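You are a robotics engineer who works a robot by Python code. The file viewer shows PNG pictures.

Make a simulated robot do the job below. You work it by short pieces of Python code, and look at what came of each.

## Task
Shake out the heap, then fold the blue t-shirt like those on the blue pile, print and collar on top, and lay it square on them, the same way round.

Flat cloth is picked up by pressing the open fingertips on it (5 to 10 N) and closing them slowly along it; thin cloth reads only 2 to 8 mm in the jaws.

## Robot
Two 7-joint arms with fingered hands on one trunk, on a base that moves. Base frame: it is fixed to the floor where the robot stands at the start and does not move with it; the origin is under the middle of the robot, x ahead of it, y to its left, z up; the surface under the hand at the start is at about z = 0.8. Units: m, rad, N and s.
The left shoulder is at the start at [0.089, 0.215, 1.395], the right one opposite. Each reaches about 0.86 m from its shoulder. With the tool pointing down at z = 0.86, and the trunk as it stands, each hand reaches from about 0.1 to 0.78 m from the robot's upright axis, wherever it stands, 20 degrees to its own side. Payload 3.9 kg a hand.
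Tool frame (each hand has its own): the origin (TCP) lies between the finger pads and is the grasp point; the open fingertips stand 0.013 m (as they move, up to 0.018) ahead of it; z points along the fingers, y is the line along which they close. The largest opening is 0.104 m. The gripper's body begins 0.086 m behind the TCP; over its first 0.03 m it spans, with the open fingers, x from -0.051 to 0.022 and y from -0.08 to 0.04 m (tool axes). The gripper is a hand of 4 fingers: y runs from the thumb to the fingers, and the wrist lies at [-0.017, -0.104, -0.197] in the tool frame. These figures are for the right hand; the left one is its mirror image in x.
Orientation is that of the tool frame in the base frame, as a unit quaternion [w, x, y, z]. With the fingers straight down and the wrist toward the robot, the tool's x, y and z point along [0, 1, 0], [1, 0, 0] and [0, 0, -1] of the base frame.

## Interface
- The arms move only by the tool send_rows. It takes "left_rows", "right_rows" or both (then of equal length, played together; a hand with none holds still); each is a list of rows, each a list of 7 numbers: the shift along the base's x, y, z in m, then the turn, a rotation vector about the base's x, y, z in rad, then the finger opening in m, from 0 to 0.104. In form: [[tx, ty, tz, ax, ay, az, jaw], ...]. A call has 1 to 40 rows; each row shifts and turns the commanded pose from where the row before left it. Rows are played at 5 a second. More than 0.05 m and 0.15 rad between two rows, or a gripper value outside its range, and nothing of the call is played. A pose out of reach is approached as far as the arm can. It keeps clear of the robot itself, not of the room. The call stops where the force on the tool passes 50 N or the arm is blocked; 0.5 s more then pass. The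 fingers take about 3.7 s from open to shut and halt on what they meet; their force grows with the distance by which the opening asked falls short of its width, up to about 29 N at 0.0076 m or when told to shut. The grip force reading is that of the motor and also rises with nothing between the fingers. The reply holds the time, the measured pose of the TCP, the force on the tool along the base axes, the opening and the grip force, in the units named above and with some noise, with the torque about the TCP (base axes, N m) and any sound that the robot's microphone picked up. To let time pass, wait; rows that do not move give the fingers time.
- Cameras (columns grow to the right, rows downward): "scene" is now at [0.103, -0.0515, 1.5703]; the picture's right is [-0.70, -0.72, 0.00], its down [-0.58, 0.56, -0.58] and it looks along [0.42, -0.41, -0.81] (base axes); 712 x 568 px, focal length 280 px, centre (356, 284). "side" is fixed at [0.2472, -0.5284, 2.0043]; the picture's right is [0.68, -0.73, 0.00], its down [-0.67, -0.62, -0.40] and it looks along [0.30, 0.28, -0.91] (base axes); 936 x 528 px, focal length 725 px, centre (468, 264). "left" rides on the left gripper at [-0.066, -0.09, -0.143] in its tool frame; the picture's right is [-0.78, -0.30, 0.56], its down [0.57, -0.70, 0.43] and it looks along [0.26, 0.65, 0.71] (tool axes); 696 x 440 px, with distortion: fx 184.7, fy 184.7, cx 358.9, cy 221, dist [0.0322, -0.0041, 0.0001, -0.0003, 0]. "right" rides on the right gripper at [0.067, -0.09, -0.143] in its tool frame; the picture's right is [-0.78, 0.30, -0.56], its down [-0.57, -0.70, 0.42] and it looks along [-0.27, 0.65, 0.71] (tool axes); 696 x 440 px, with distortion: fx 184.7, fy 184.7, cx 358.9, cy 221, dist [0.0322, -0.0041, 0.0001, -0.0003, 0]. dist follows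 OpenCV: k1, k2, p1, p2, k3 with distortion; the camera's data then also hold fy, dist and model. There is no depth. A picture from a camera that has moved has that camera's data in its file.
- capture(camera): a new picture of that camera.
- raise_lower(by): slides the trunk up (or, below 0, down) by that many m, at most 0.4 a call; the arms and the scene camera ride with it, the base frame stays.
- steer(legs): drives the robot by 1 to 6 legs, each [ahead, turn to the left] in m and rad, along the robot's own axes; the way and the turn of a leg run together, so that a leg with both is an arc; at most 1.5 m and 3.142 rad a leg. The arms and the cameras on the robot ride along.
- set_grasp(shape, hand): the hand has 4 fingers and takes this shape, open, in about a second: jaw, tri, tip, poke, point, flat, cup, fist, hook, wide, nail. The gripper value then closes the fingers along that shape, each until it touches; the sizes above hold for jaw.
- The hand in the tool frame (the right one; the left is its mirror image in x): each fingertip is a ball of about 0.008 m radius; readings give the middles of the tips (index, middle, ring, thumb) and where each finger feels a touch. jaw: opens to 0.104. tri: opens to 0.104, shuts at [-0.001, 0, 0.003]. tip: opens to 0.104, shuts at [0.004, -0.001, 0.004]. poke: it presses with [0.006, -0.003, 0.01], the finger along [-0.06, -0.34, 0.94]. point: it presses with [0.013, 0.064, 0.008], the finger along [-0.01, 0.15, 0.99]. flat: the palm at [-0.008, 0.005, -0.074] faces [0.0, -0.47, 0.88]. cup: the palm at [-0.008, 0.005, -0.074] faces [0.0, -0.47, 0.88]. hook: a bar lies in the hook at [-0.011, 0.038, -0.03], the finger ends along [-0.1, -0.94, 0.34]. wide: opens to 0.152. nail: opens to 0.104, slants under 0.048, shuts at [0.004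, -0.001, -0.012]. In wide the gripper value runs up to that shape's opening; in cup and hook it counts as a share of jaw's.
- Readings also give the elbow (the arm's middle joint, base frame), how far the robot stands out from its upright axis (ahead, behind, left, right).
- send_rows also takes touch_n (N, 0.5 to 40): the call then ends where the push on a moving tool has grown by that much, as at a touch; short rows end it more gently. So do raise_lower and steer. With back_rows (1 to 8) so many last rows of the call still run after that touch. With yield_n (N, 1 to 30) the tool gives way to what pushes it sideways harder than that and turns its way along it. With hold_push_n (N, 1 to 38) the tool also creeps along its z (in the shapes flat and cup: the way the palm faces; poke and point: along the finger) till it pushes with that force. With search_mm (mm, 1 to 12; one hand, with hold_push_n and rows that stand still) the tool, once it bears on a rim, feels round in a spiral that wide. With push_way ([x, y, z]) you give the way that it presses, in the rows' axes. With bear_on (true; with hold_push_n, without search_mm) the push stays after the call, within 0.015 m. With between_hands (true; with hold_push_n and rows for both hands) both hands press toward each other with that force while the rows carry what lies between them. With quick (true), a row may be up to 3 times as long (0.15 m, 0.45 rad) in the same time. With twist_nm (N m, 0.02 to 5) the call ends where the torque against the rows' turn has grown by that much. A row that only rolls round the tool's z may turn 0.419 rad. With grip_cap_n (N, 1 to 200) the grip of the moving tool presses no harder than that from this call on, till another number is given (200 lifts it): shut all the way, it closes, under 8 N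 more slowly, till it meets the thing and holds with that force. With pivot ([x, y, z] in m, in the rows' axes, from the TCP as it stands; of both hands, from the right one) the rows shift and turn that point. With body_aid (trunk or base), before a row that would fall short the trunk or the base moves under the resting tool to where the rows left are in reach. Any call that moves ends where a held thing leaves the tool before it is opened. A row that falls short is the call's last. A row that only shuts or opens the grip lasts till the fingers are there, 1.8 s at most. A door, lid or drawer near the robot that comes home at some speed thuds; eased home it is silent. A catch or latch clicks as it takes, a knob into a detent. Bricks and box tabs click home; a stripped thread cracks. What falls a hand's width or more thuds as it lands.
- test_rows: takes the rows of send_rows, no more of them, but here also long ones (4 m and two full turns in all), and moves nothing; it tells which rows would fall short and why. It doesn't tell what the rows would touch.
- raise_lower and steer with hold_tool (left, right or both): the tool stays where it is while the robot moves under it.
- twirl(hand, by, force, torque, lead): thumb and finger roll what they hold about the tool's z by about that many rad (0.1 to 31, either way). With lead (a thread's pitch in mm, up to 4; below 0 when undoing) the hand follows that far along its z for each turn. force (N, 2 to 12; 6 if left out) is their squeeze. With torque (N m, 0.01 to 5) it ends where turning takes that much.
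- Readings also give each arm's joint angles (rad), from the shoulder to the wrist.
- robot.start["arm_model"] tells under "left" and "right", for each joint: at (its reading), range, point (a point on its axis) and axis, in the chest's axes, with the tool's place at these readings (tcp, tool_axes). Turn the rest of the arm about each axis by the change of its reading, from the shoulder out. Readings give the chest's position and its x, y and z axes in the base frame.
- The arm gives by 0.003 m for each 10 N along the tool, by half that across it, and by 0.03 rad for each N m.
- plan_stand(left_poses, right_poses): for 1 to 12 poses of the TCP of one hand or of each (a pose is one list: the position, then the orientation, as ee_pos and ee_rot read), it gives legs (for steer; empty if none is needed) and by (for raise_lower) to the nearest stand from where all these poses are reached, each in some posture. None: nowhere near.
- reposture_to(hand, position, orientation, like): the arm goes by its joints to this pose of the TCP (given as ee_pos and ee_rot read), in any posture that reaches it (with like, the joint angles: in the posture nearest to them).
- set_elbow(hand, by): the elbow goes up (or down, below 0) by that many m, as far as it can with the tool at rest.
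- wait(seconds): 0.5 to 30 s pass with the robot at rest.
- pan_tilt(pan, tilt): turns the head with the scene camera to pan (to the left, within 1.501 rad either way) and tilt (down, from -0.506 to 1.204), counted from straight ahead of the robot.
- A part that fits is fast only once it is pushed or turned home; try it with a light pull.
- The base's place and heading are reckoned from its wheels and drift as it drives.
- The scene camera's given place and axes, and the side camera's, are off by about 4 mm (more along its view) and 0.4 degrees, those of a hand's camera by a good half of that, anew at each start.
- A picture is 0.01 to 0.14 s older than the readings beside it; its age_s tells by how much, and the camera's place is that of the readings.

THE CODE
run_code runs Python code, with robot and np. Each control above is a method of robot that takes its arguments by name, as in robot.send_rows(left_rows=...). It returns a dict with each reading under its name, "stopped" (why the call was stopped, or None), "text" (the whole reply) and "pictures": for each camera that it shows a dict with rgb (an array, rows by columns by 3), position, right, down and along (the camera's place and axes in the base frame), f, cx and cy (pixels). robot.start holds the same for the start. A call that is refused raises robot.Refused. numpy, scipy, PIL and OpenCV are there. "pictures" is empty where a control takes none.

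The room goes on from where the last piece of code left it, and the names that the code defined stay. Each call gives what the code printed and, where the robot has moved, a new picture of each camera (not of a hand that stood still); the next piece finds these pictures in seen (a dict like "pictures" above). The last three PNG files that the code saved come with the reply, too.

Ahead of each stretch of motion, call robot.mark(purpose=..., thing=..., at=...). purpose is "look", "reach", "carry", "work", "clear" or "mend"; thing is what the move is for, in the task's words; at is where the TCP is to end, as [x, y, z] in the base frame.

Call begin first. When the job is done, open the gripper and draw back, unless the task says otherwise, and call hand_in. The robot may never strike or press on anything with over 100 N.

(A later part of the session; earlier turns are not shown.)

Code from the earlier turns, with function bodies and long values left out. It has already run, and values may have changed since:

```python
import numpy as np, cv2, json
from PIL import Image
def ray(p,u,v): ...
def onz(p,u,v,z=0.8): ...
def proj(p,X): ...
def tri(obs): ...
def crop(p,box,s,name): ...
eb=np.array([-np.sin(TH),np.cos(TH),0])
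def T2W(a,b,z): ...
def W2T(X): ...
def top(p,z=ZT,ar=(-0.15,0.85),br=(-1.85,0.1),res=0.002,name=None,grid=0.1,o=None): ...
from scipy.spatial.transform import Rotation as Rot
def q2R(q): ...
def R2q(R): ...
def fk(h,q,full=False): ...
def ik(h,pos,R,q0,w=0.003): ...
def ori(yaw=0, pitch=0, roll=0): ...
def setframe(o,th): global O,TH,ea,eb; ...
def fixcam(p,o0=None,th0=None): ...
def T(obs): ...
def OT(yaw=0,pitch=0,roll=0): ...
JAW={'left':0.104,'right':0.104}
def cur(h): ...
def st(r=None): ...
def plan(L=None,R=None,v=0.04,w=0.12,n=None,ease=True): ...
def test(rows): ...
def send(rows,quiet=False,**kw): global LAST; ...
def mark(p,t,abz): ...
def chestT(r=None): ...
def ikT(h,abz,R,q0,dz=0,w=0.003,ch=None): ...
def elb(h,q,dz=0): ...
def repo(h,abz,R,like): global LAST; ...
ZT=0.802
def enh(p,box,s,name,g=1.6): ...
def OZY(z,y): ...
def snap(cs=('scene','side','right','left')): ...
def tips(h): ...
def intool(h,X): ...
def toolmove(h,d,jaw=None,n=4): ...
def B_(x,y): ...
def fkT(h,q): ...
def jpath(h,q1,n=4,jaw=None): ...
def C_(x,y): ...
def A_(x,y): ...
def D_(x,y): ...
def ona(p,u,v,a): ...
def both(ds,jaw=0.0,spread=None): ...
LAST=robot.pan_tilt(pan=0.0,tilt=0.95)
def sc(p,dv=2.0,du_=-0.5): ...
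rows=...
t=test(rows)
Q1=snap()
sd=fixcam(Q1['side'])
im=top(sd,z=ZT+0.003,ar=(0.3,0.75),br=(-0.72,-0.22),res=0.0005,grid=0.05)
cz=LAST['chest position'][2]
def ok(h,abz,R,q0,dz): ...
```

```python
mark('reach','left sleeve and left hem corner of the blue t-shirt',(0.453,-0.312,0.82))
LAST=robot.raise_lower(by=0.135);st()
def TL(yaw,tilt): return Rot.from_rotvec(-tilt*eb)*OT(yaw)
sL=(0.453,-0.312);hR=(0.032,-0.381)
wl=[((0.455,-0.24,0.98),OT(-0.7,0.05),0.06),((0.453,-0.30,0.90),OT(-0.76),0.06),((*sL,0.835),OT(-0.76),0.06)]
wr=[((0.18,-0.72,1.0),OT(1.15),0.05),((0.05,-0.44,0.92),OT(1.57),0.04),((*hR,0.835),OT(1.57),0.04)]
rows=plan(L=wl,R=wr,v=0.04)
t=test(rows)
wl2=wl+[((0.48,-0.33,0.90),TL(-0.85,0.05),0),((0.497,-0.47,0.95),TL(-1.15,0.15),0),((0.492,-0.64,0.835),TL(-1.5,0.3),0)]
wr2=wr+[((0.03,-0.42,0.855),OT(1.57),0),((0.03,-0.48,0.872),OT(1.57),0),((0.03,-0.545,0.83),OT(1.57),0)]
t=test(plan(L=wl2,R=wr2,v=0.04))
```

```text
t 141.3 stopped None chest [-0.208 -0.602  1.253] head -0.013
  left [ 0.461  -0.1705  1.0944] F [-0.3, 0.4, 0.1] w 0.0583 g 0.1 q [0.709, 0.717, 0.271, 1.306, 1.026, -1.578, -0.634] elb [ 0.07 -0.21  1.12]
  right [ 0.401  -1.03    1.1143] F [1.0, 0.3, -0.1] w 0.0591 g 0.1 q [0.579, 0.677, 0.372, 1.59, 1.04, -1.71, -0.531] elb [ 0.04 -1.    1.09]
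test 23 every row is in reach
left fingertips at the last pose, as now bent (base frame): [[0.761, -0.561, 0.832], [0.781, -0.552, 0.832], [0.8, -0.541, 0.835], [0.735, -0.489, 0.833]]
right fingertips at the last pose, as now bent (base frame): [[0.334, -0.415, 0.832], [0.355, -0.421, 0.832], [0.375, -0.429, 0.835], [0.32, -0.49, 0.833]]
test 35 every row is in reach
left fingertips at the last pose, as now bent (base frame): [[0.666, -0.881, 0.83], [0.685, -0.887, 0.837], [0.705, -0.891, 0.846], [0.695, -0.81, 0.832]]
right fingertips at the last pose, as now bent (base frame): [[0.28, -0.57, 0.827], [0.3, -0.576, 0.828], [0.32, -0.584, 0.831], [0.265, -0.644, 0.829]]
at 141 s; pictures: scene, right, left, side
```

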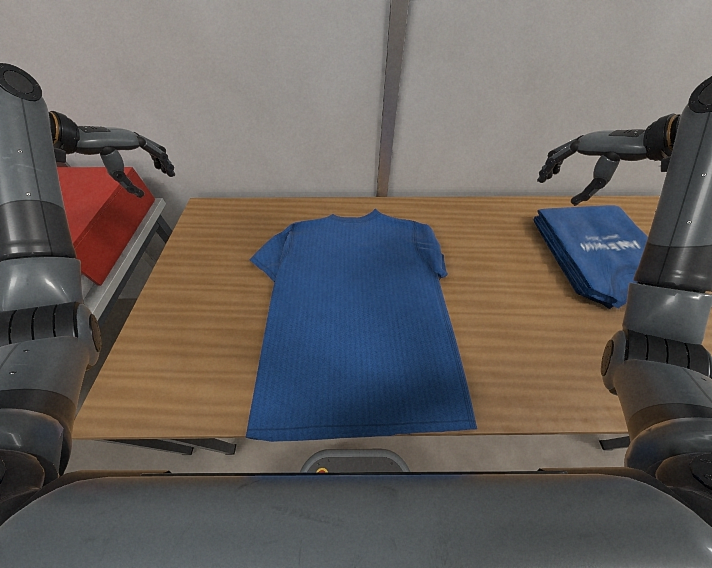

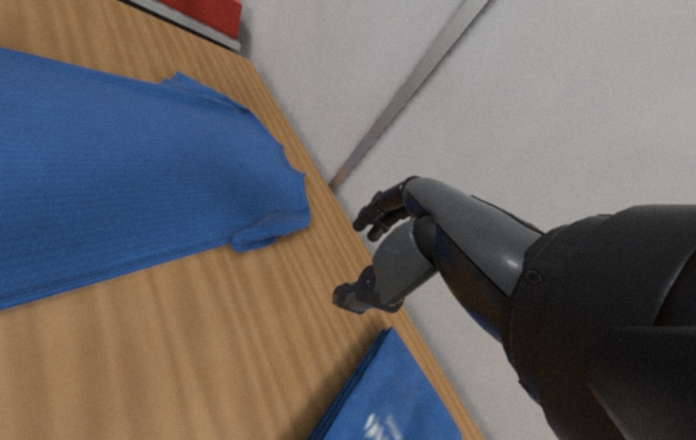

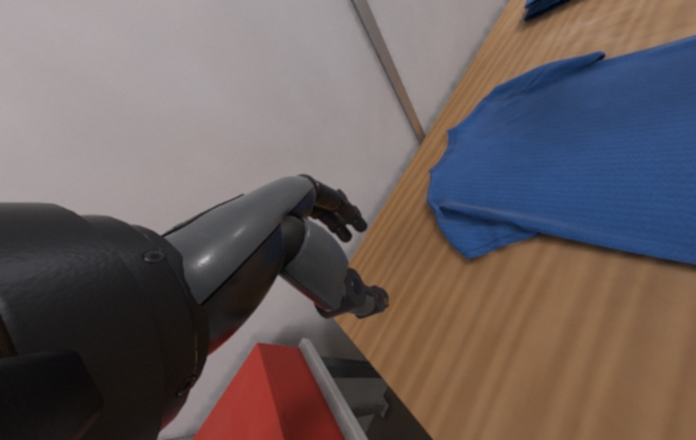

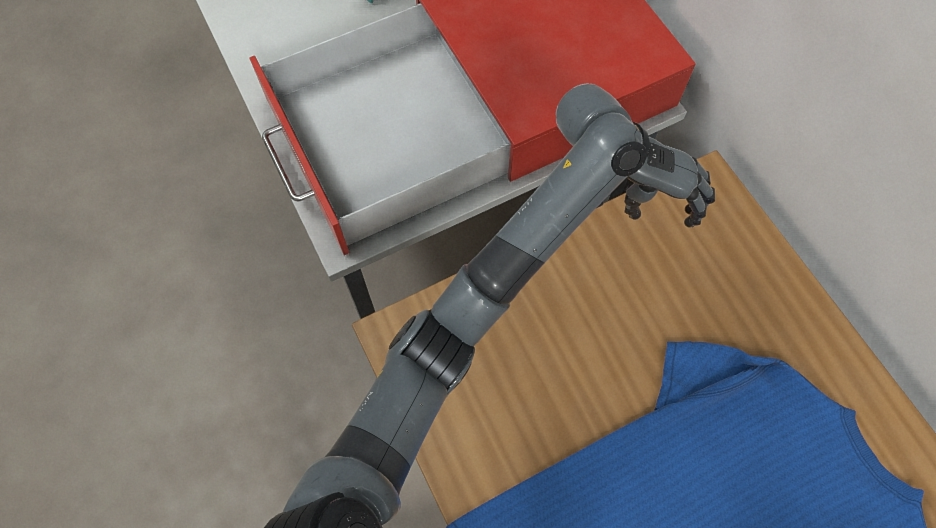

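```python
Q2=dict(seen);p=sc(Q2['scene'])
print('tip',np.round(W2T(onz(p,250,260,ZT+.004)),3),np.round(W2T(onz(Q2['left'],468,260,ZT+.004)),3),np.round(W2T(onz(Q1['left'],449.5,226,ZT+.004)),3))
print('hemL',np.round(W2T(onz(p,246.5,437,ZT+.003)),3),'hemR',np.round(W2T(onz(p,476.5,429,ZT+.003)),3),'edge',np.round(W2T(onz(p,200,438,ZT)),3),np.round(W2T(onz(p,550,433,ZT)),3))
print('neck',np.round(W2T(onz(p,333,213.5,ZT+.005)),3),np.round(W2T(onz(p,376,209,ZT+.02)),3))
sL=(0.457,-0.311)
wl=[((0.457,-0.24,0.98),OT(-0.7,0.05),0.06),((0.457,-0.30,0.90),OT(-0.76),0.06),((*sL,0.832),OT(-0.76),0.06)]
wr=[((0.18,-0.72,1.0),OT(1.15),0.05),((0.05,-0.44,0.92),OT(1.57),0.04),((*hR,0.832),OT(1.57),0.04)]
send(plan(L=wl,R=wr,v=0.04))
Q3=snap()
enh(Q3['left'],(280,160,480,360),5,'a.png',1.5)
enh(Q3['right'],(240,160,440,360),5,'b.png',1.6)
```

```text
tip [ 0.478 -0.288  0.806] [ 0.476 -0.294  0.806] [ 0.475 -0.298  0.806]
hemL [-0.001 -0.38   0.805] hemR [ 0.008 -0.858  0.805] edge [-0.001 -0.284  0.802] [-0.    -1.01   0.802]
neck [ 0.688 -0.534  0.807] [ 0.692 -0.683  0.822]
t 146.6 stopped None chest [-0.209 -0.602  1.254] head -0.013
  left [ 0.4562 -0.311   0.8338] F [0.2, 0.6, -0.2] w 0.0583 g 0.1 q [0.525, 0.414, -0.031, 1.166, 0.862, -1.21, -0.785] elb [ 0.04 -0.28  1.04]
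  right [ 0.0305 -0.381   0.8334] F [1.6, 0.7, 0.1] w 0.0405 g 0.1 q [0.323, 0.091, -1.365, 1.859, 0.361, -1.166, -0.054] elb [-0.04 -0.82  0.98]
  > left joints allow a turn about the tool's z of: [0.524, -0.873]
  > right joints allow a turn about the tool's z of: [0.873, -1.396]
at 147 s; pictures: scene, right, left, side, a.png, b.png
```

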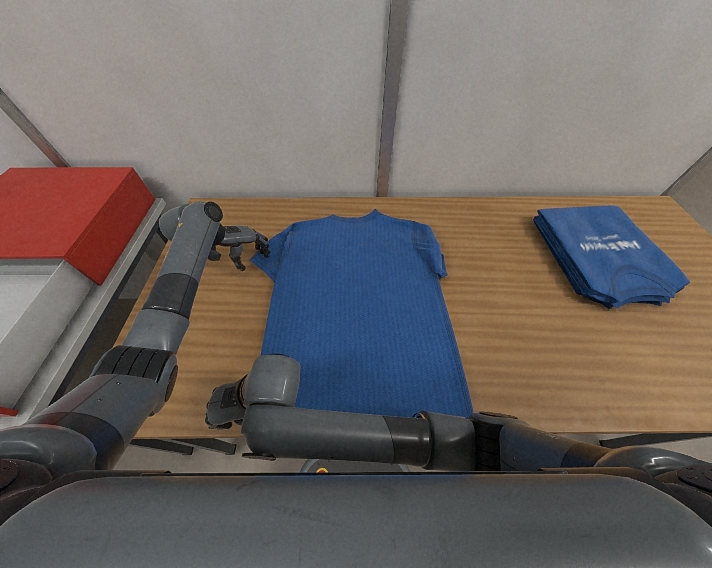

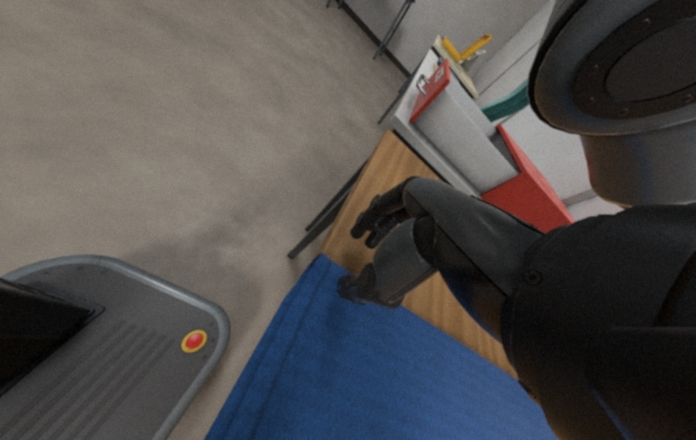

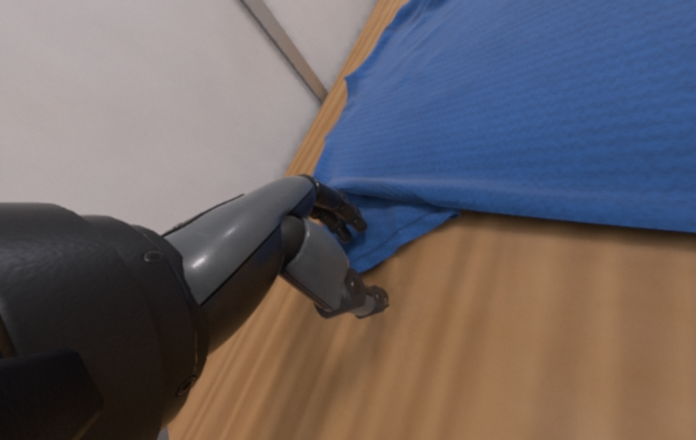

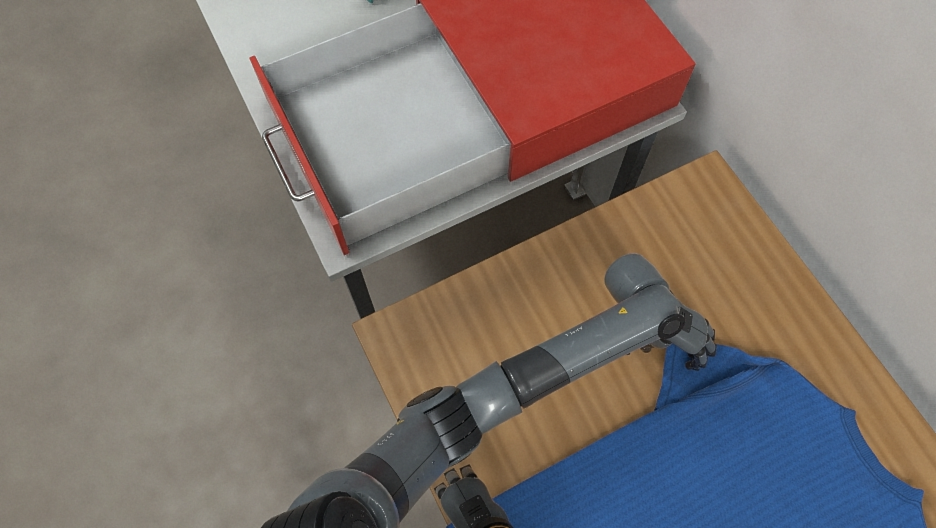

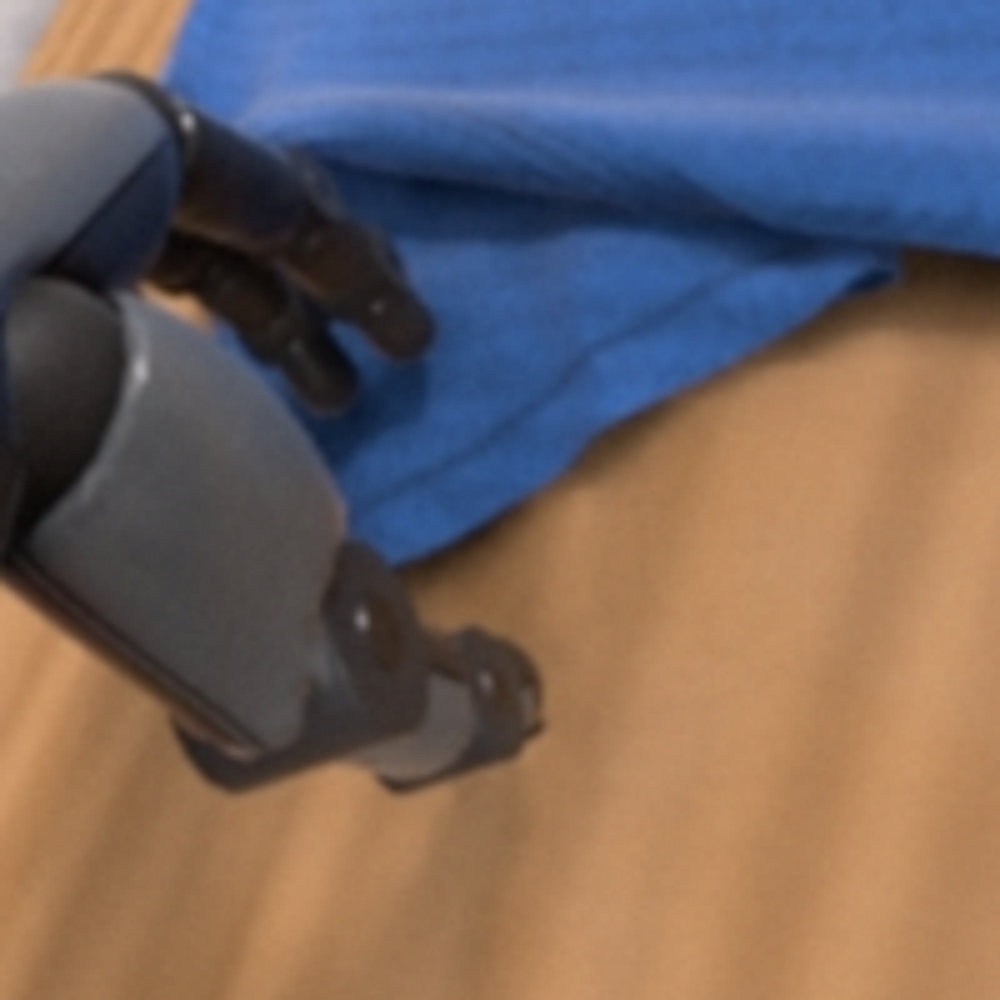

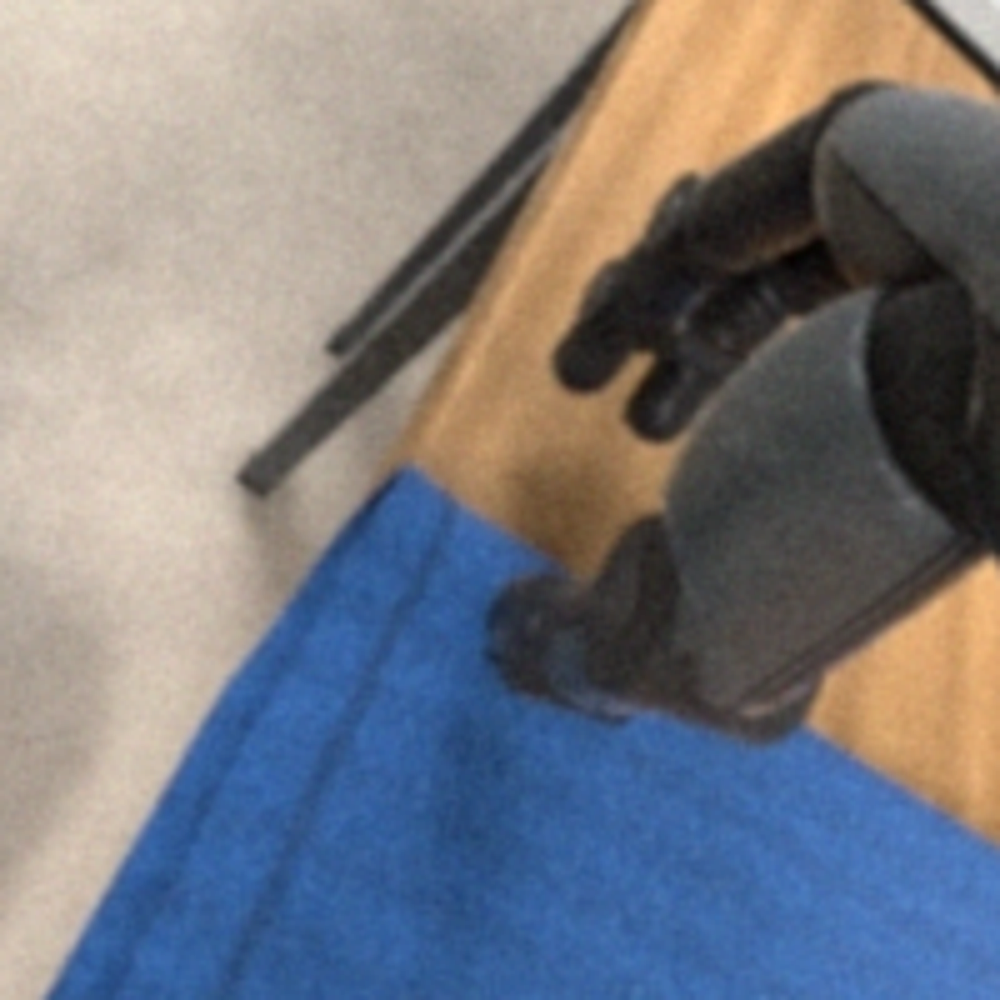

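```python
print('cuff',[intool('left',onz(Q3['left'],280+x/5,160+y/5,ZT+.005)) for x,y in[(400,568),(580,460)]])
print('side',[intool('right',onz(Q3['right'],240+x/5,160+y/5,ZT+.004)) for x,y in[(410,465),(570,570),(810,725)]])
def pinch(spec,push=6,n=8,down=0.012):
    """spec: hand -> shift along tool y during closing"""
    global LAST
    if down: send({h+'_rows':[[0,0,-down/2,0,0,0,JAW[h]]]*2 for h in spec},quiet=True)
    rows={}
    for h,s in spec.items():
        y=cur(h)[1].apply([0,1,0]);y[2]=0;y/=np.linalg.norm(y);d=y*s/n
        rows[h+'_rows']=[[0,0,0,0,0,0,JAW[h]]]*3+[[*d,0,0,0,float(j)] for j in np.linspace(JAW[h],0,n+1)[1:]]+[[0,0,0,0,0,0,0.0]]*3
    send(rows,hold_push_n=push)
    for h in spec: print(h,LAST[h+'_fingertips'])
pinch({'left':0.008,'right':-0.018})
Q4=snap()
enh(Q4['left'],(280,160,480,360),5,'a.png',1.5)
enh(Q4['right'],(240,160,440,360),5,'b.png',1.6)
```

```text
cuff [array([0.0193, 0.0019, 0.0268]), array([-0.0279,  0.0005,  0.0268])]
side [array([0.0266, 0.    , 0.0273]), array([-0.016 , -0.0005,  0.0275]), array([-0.0896, -0.0006,  0.0278])]
t 150.7 stopped None chest [-0.21  -0.603  1.254] head -0.013
  left [ 0.4632 -0.3179  0.8188] F [-0.4, -0.1, 7.5] w 0.0 g 29.0 q [0.557, 0.396, -0.047, 1.082, 0.867, -1.159, -0.819] elb [ 0.05 -0.29  1.05]
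  right [ 0.0306 -0.3984  0.8121] F [1.9, 0.5, 4.9] w 0.0 g 29.5 q [0.302, 0.152, -1.372, 1.864, 0.36, -1.108, -0.077] elb [-0.05 -0.84  0.98]
  > left_mean force: [0.85, -0.69, 6.34]
  > right_mean force: [0.83, -0.04, 6.63]
  > left joints allow a turn about the tool's z of: [0.349, -1.222]
  > right joints allow a turn about the tool's z of: [1.047, -1.396]
left [[-0.007, 0.005, 0.005], [0.0106, 0.0046, 0.0037], [0.0282, 0.0013, -0.0005], [0.0007, -0.0101, 0.0041]]
right [[0.0064, 0.0009, 0.0047], [-0.0115, 0.0012, 0.0024], [-0.029, -0.0004, 0.0016], [-0.0012, -0.004, 0.0025]]
at 151 s; pictures: scene, right, left, side, a.png, b.png
```

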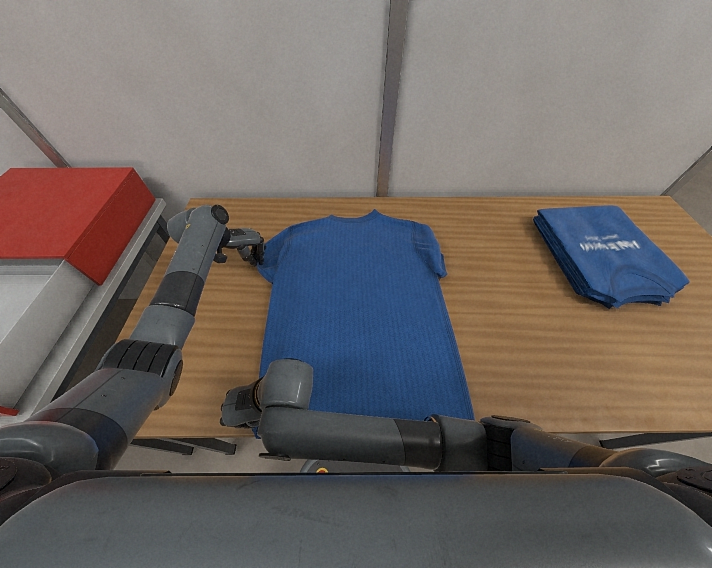

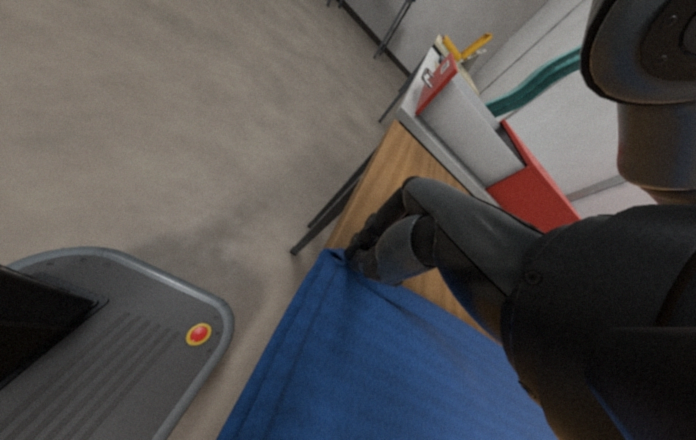

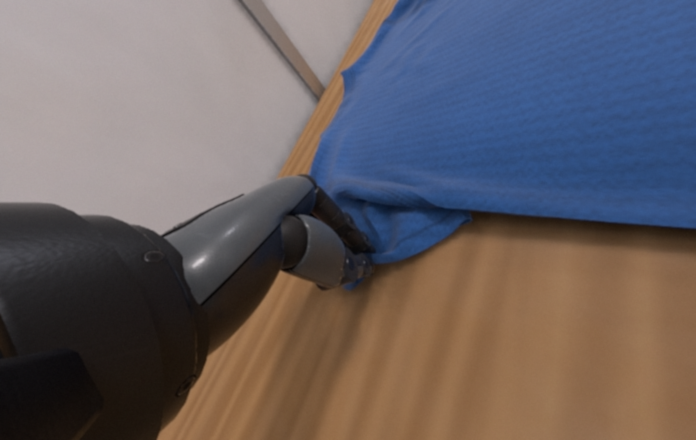

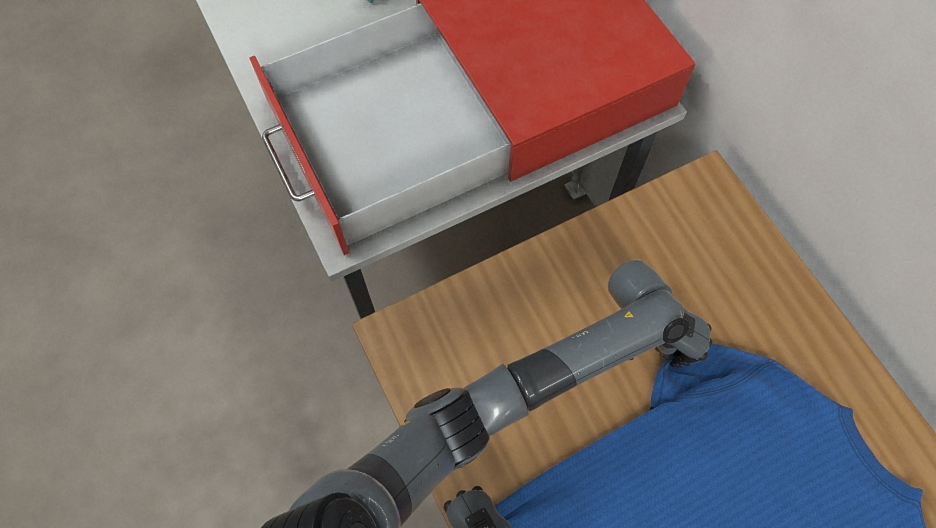

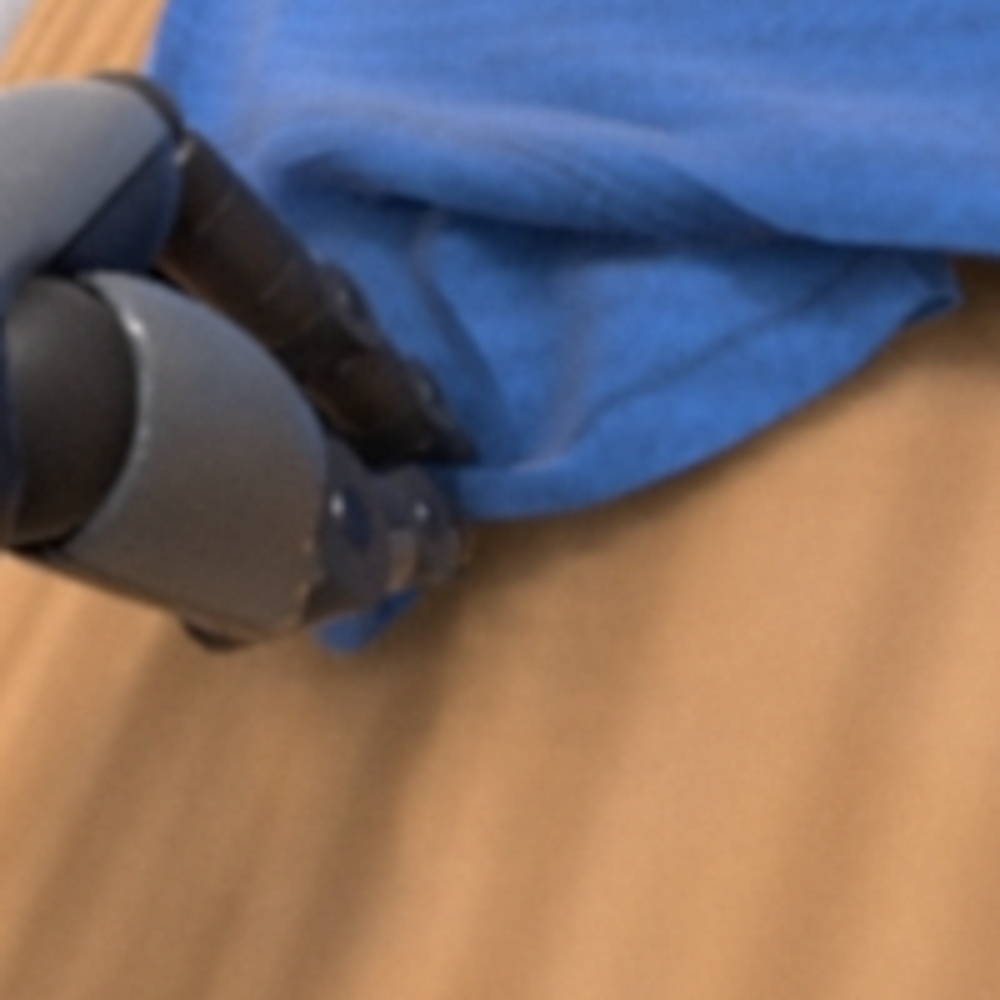

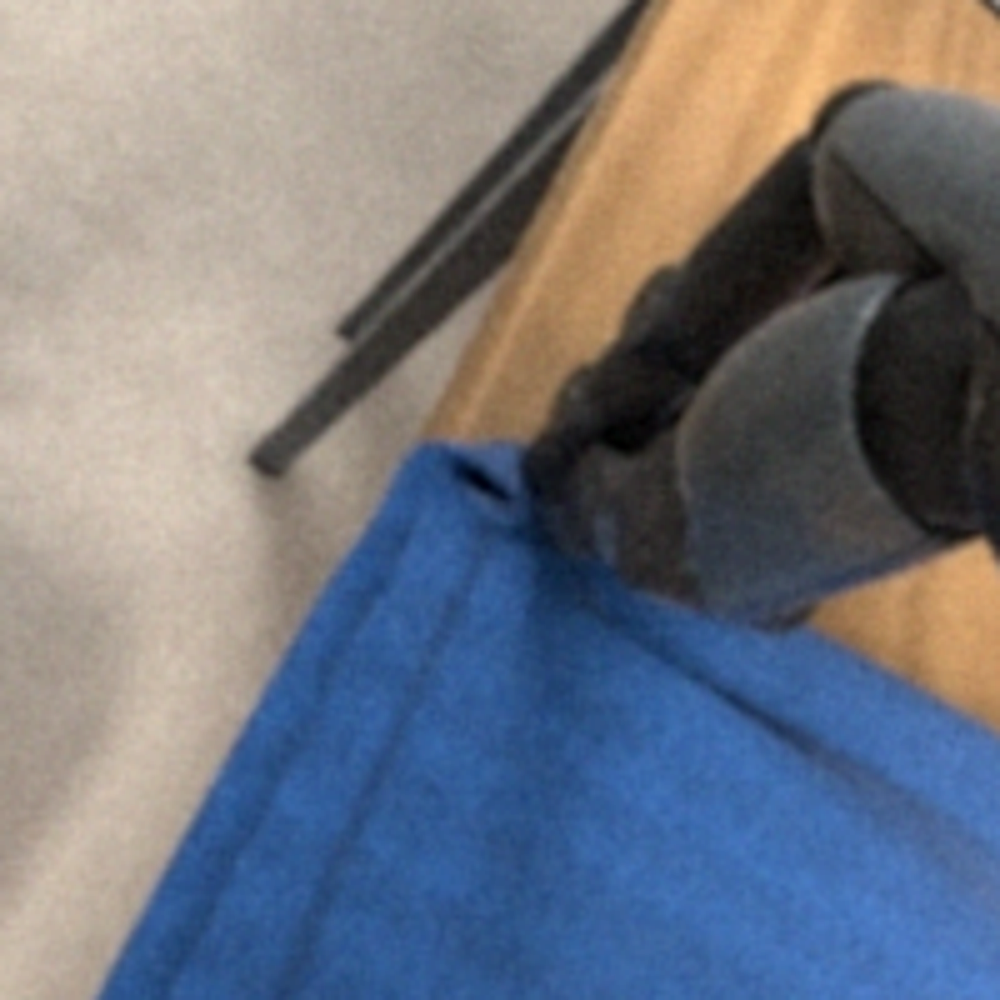

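```python
mark('work','fold the left side of the blue t-shirt in',(0.492,-0.64,0.835))
wl=[((0.468,-0.315,0.85),OT(-0.77),0),((0.49,-0.335,0.905),TL(-0.87,0.05),0)]
wr=[((0.031,-0.402,0.83),OT(1.57),0),((0.031,-0.42,0.855),OT(1.57),0)]
send(plan(L=wl,R=wr,v=0.016))
Q4=snap()
enh(Q4['left'],(280,160,520,400),4,'a.png',1.5)
enh(Q4['right'],(240,160,480,400),4,'b.png',1.6)
```

```text
t 153.1 stopped None chest [-0.209 -0.602  1.253] head -0.013
  left [ 0.4889 -0.3336  0.9005] F [0.1, 0.6, -0.3] w 0.0 g 28.9 q [0.663, 0.435, -0.054, 1.145, 0.904, -1.299, -0.812] elb [ 0.08 -0.29  1.07]
  right [ 0.0308 -0.4207  0.8525] F [1.4, 0.6, -0.2] w 0.0 g 29.4 q [0.309, 0.211, -1.333, 2.028, 0.394, -1.222, -0.059] elb [-0.04 -0.85  0.98]
  > left joints allow a turn about the tool's z of: [0.524, -2.618]
  > right joints allow a turn about the tool's z of: [1.047, -1.745]
at 154 s; pictures: scene, right, left, side, a.png, b.png
```

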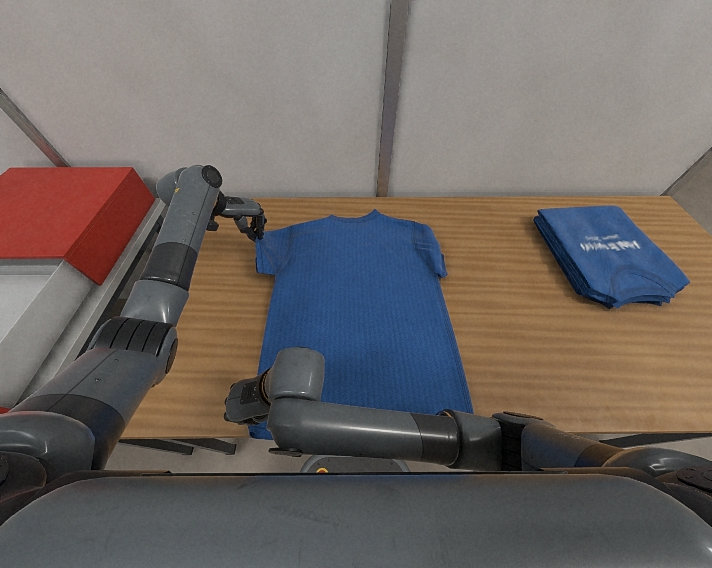

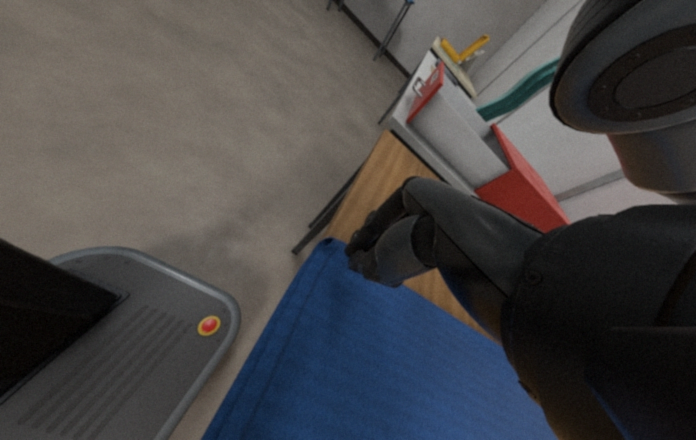

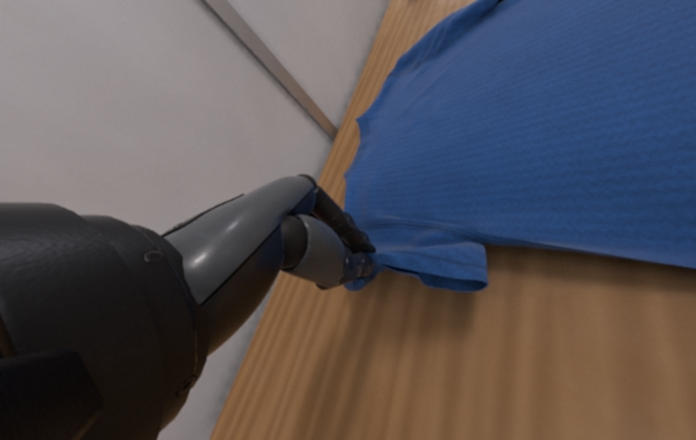

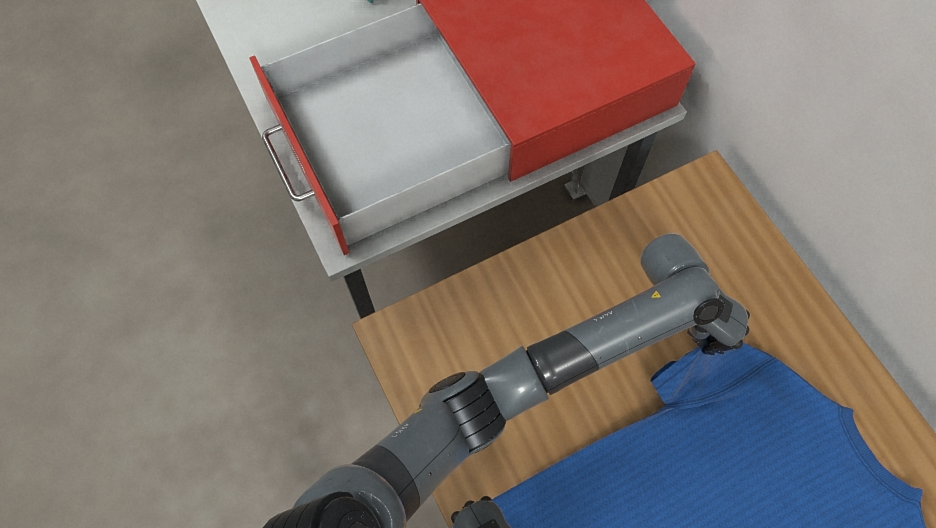

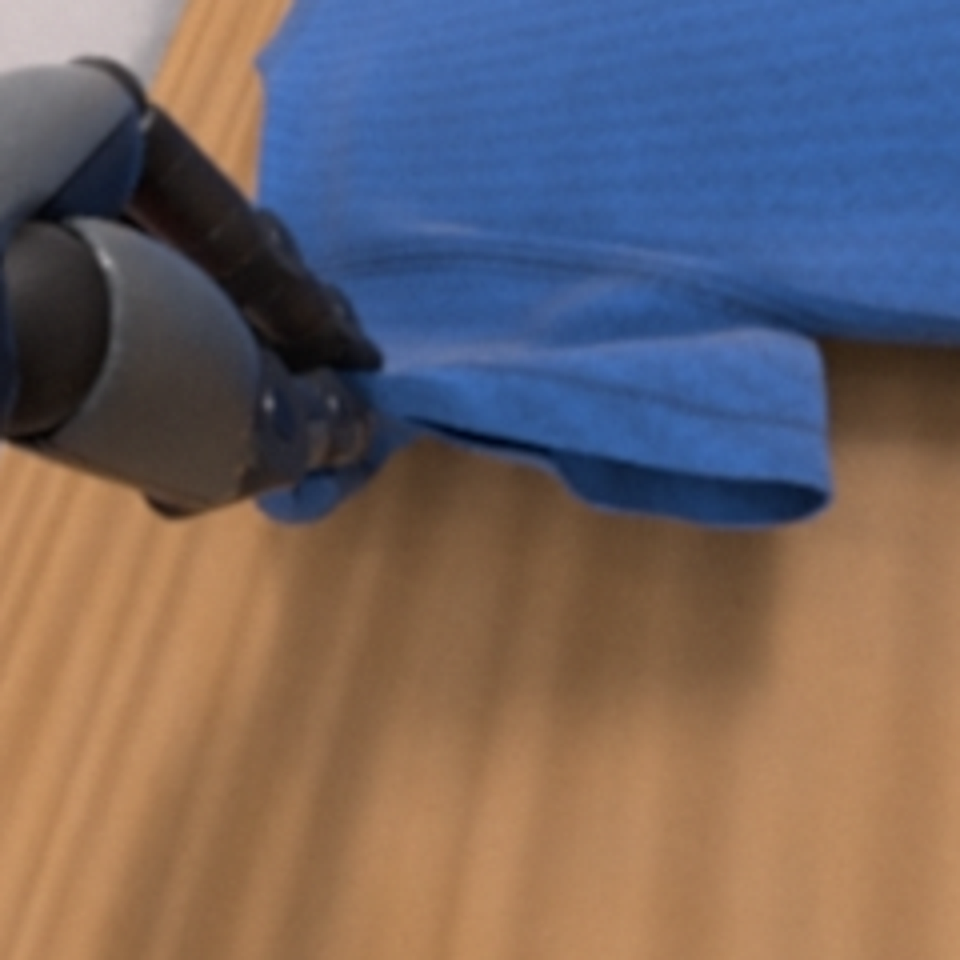

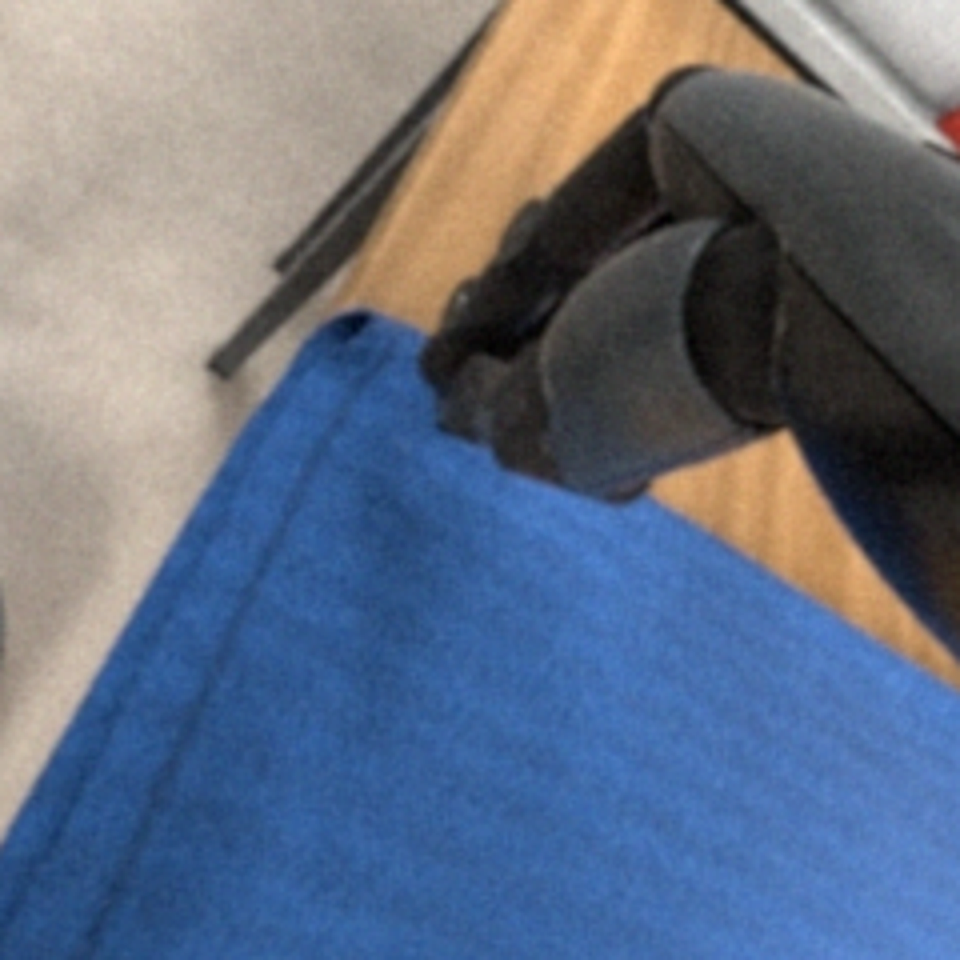

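```python
for x,y in[(370,312),(430,340),(655,497),(950,688),(305,345),(240,435)]:
    print(np.round(W2T(onz(Q4['right'],240+x/4,160+y/4,ZT+.003)),3))
print(LAST['right_fingertips'])
```

```text
[ 0.012 -0.385  0.805]
[ 0.034 -0.381  0.805]
[ 0.135 -0.382  0.805]
[ 0.303 -0.378  0.805]
[-0.001 -0.406  0.805]
[-0.004 -0.438  0.805]
[[0.0068, 0.0018, 0.004], [-0.0105, 0.0009, 0.004], [-0.0284, -0.0005, -0.0001], [-0.0015, -0.0031, 0.002]]
at 154 s; pictures: none, as the robot has not moved
```

```python
mark('mend','left hem corner of the blue t-shirt',(0.035,-0.41,0.815))
rows=plan(R=[((0.035,-0.411,0.845),OT(1.57),0.036),((0.035,-0.411,0.827),OT(1.57),0.036)],v=0.008,ease=False)
for r in rows['right_rows']: r[6]=0.036
rows['right_rows']=[[0,0,0,0,0,0,0.036]]+rows['right_rows']
send(rows)
pinch({'right':-0.015},push=7,n=10,down=0.008)
Q4=snap(('right',))
enh(Q4['right'],(280,190,420,330),7,'b.png',1.9)
```

```text
t 155.8 stopped None chest [-0.209 -0.602  1.254] head -0.013
  left [ 0.489  -0.3334  0.9001] F [0.1, 0.6, -0.3] w 0.0 g 28.7 q [0.663, 0.435, -0.054, 1.145, 0.904, -1.299, -0.812] elb [ 0.08 -0.29  1.07]
  right [ 0.0353 -0.4103  0.8272] F [1.4, 0.7, 0.0] w 0.0365 g 0.0 q [0.307, 0.19, -1.351, 1.937, 0.382, -1.143, -0.077] elb [-0.04 -0.85  0.98]
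  > right joints allow a turn about the tool's z of: [1.222, -1.745]
t 160.2 stopped None chest [-0.209 -0.602  1.254] head -0.013
  left [ 0.4887 -0.3336  0.9005] F [0.1, 0.6, -0.3] w 0.0 g 29.1 q [0.663, 0.435, -0.054, 1.145, 0.904, -1.297, -0.812] elb [ 0.08 -0.29  1.07]
  right [ 0.0349 -0.4233  0.812 ] F [1.8, 2.2, 8.0] w 0.0062 g 28.9 q [0.284, 0.241, -1.354, 1.943, 0.38, -1.089, -0.099] elb [-0.05 -0.86  0.98]
  > left_mean force: [0.04, 0.62, -0.3]
  > right_mean force: [1.99, 2.29, 7.78]
  > right joints allow a turn about the tool's z of: [1.222, -1.92]
right [[0.0082, 0.0138, 0.0038], [-0.0109, 0.0108, 0.0041], [-0.03, 0.0056, 0.0004], [0.0018, -0.0039, 0.0001]]
at 161 s; pictures: scene, right, side, b.png
```

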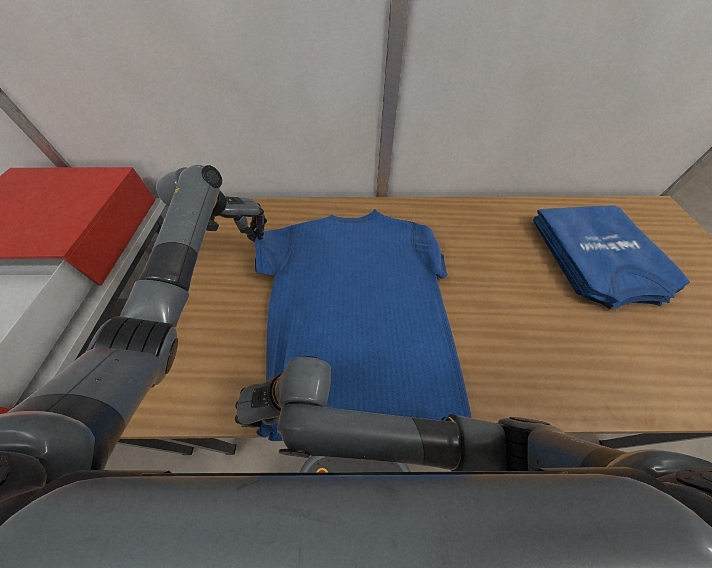

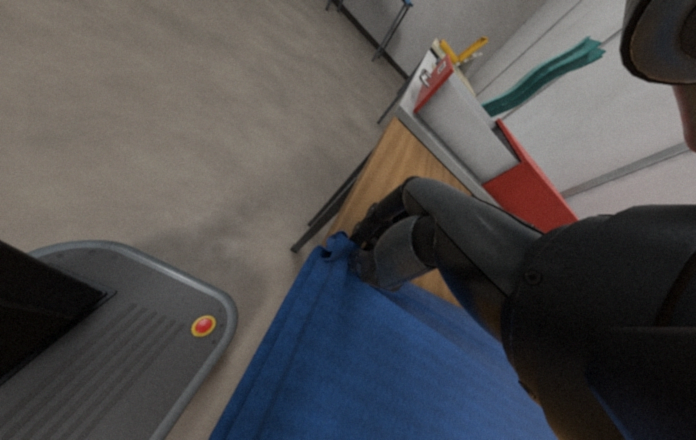

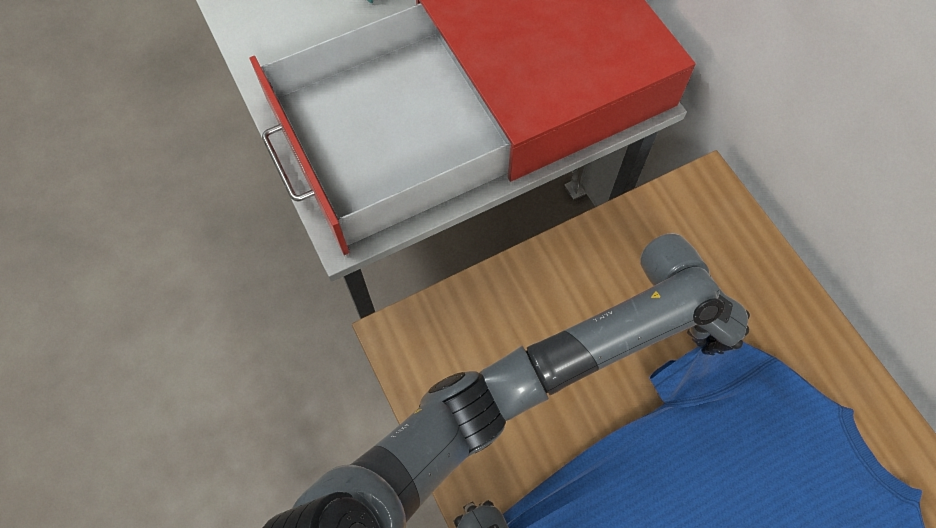

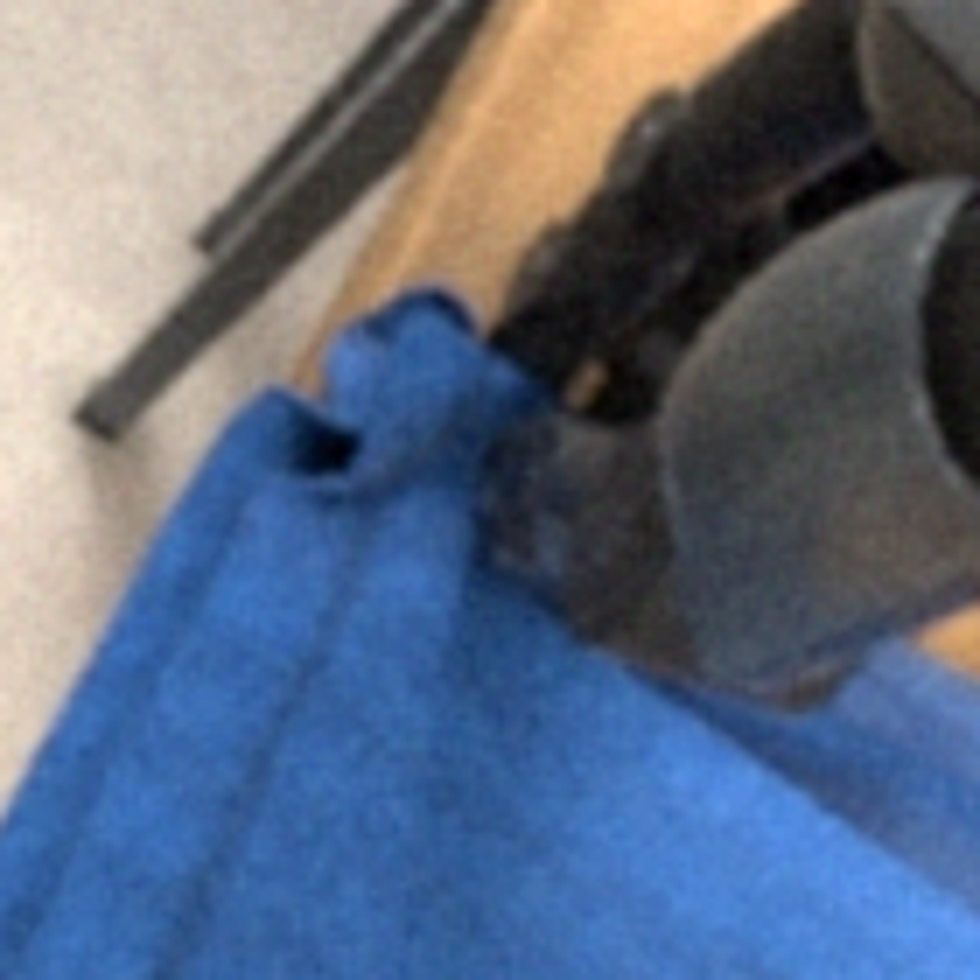

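```python
mark('work','fold the left side of the blue t-shirt in',(0.492,-0.635,0.84))
wl=[((0.495,-0.385,0.94),TL(-1.0,0.1),0),((0.498,-0.48,0.955),TL(-1.2,0.18),0),((0.496,-0.575,0.915),TL(-1.38,0.25),0),((0.493,-0.63,0.85),TL(-1.5,0.3),0)]
wr=[((0.035,-0.432,0.838),OT(1.57),0),((0.035,-0.465,0.856),OT(1.57),0),((0.035,-0.503,0.85),OT(1.57),0),((0.035,-0.527,0.832),OT(1.57),0)]
rows=plan(L=wl,R=wr,v=0.022)
t=test(rows)
if 'every row' in t: send(rows)
Q5=snap()
top(sc(Q5['scene']),z=ZT+0.008,ar=(-0.1,0.8),br=(-1.1,-0.1),res=0.001,name='a.png');
im=top(fixcam(Q5['side']),z=ZT+0.008,ar=(0.0,0.75),br=(-0.72,-0.22),res=0.0008,grid=0.05);Image.fromarray(np.clip(im*1.4,0,255).astype(np.uint8)).save('c.png')
```

```text
test 18 every row is in reach
left fingertips at the last pose, as now bent (base frame): [[0.683, -0.842, 0.843], [0.699, -0.846, 0.85], [0.716, -0.846, 0.859], [0.695, -0.833, 0.848]]
right fingertips at the last pose, as now bent (base frame): [[0.285, -0.581, 0.824], [0.302, -0.588, 0.824], [0.318, -0.6, 0.827], [0.286, -0.598, 0.829]]
t 164.7 stopped None chest [-0.209 -0.602  1.254] head -0.013
  left [ 0.4932 -0.6294  0.8501] F [-0.1, 0.9, -0.2] w 0.0 g 29.2 q [0.922, 0.138, -0.585, 0.841, 1.079, -0.962, -1.18] elb [ 0.12 -0.4   1.1 ]
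  right [ 0.035  -0.5292  0.8286] F [1.4, 0.5, -0.1] w 0.0059 g 28.7 q [0.206, 0.571, -1.265, 2.253, 0.469, -1.119, -0.168] elb [-0.07 -0.96  1.  ]
  > left joints allow a turn about the tool's z of: [0.175, -1.222]
  > right joints allow a turn about the tool's z of: [1.396, -2.094]
at 166 s; pictures: scene, right, left, side, a.png, c.png
```

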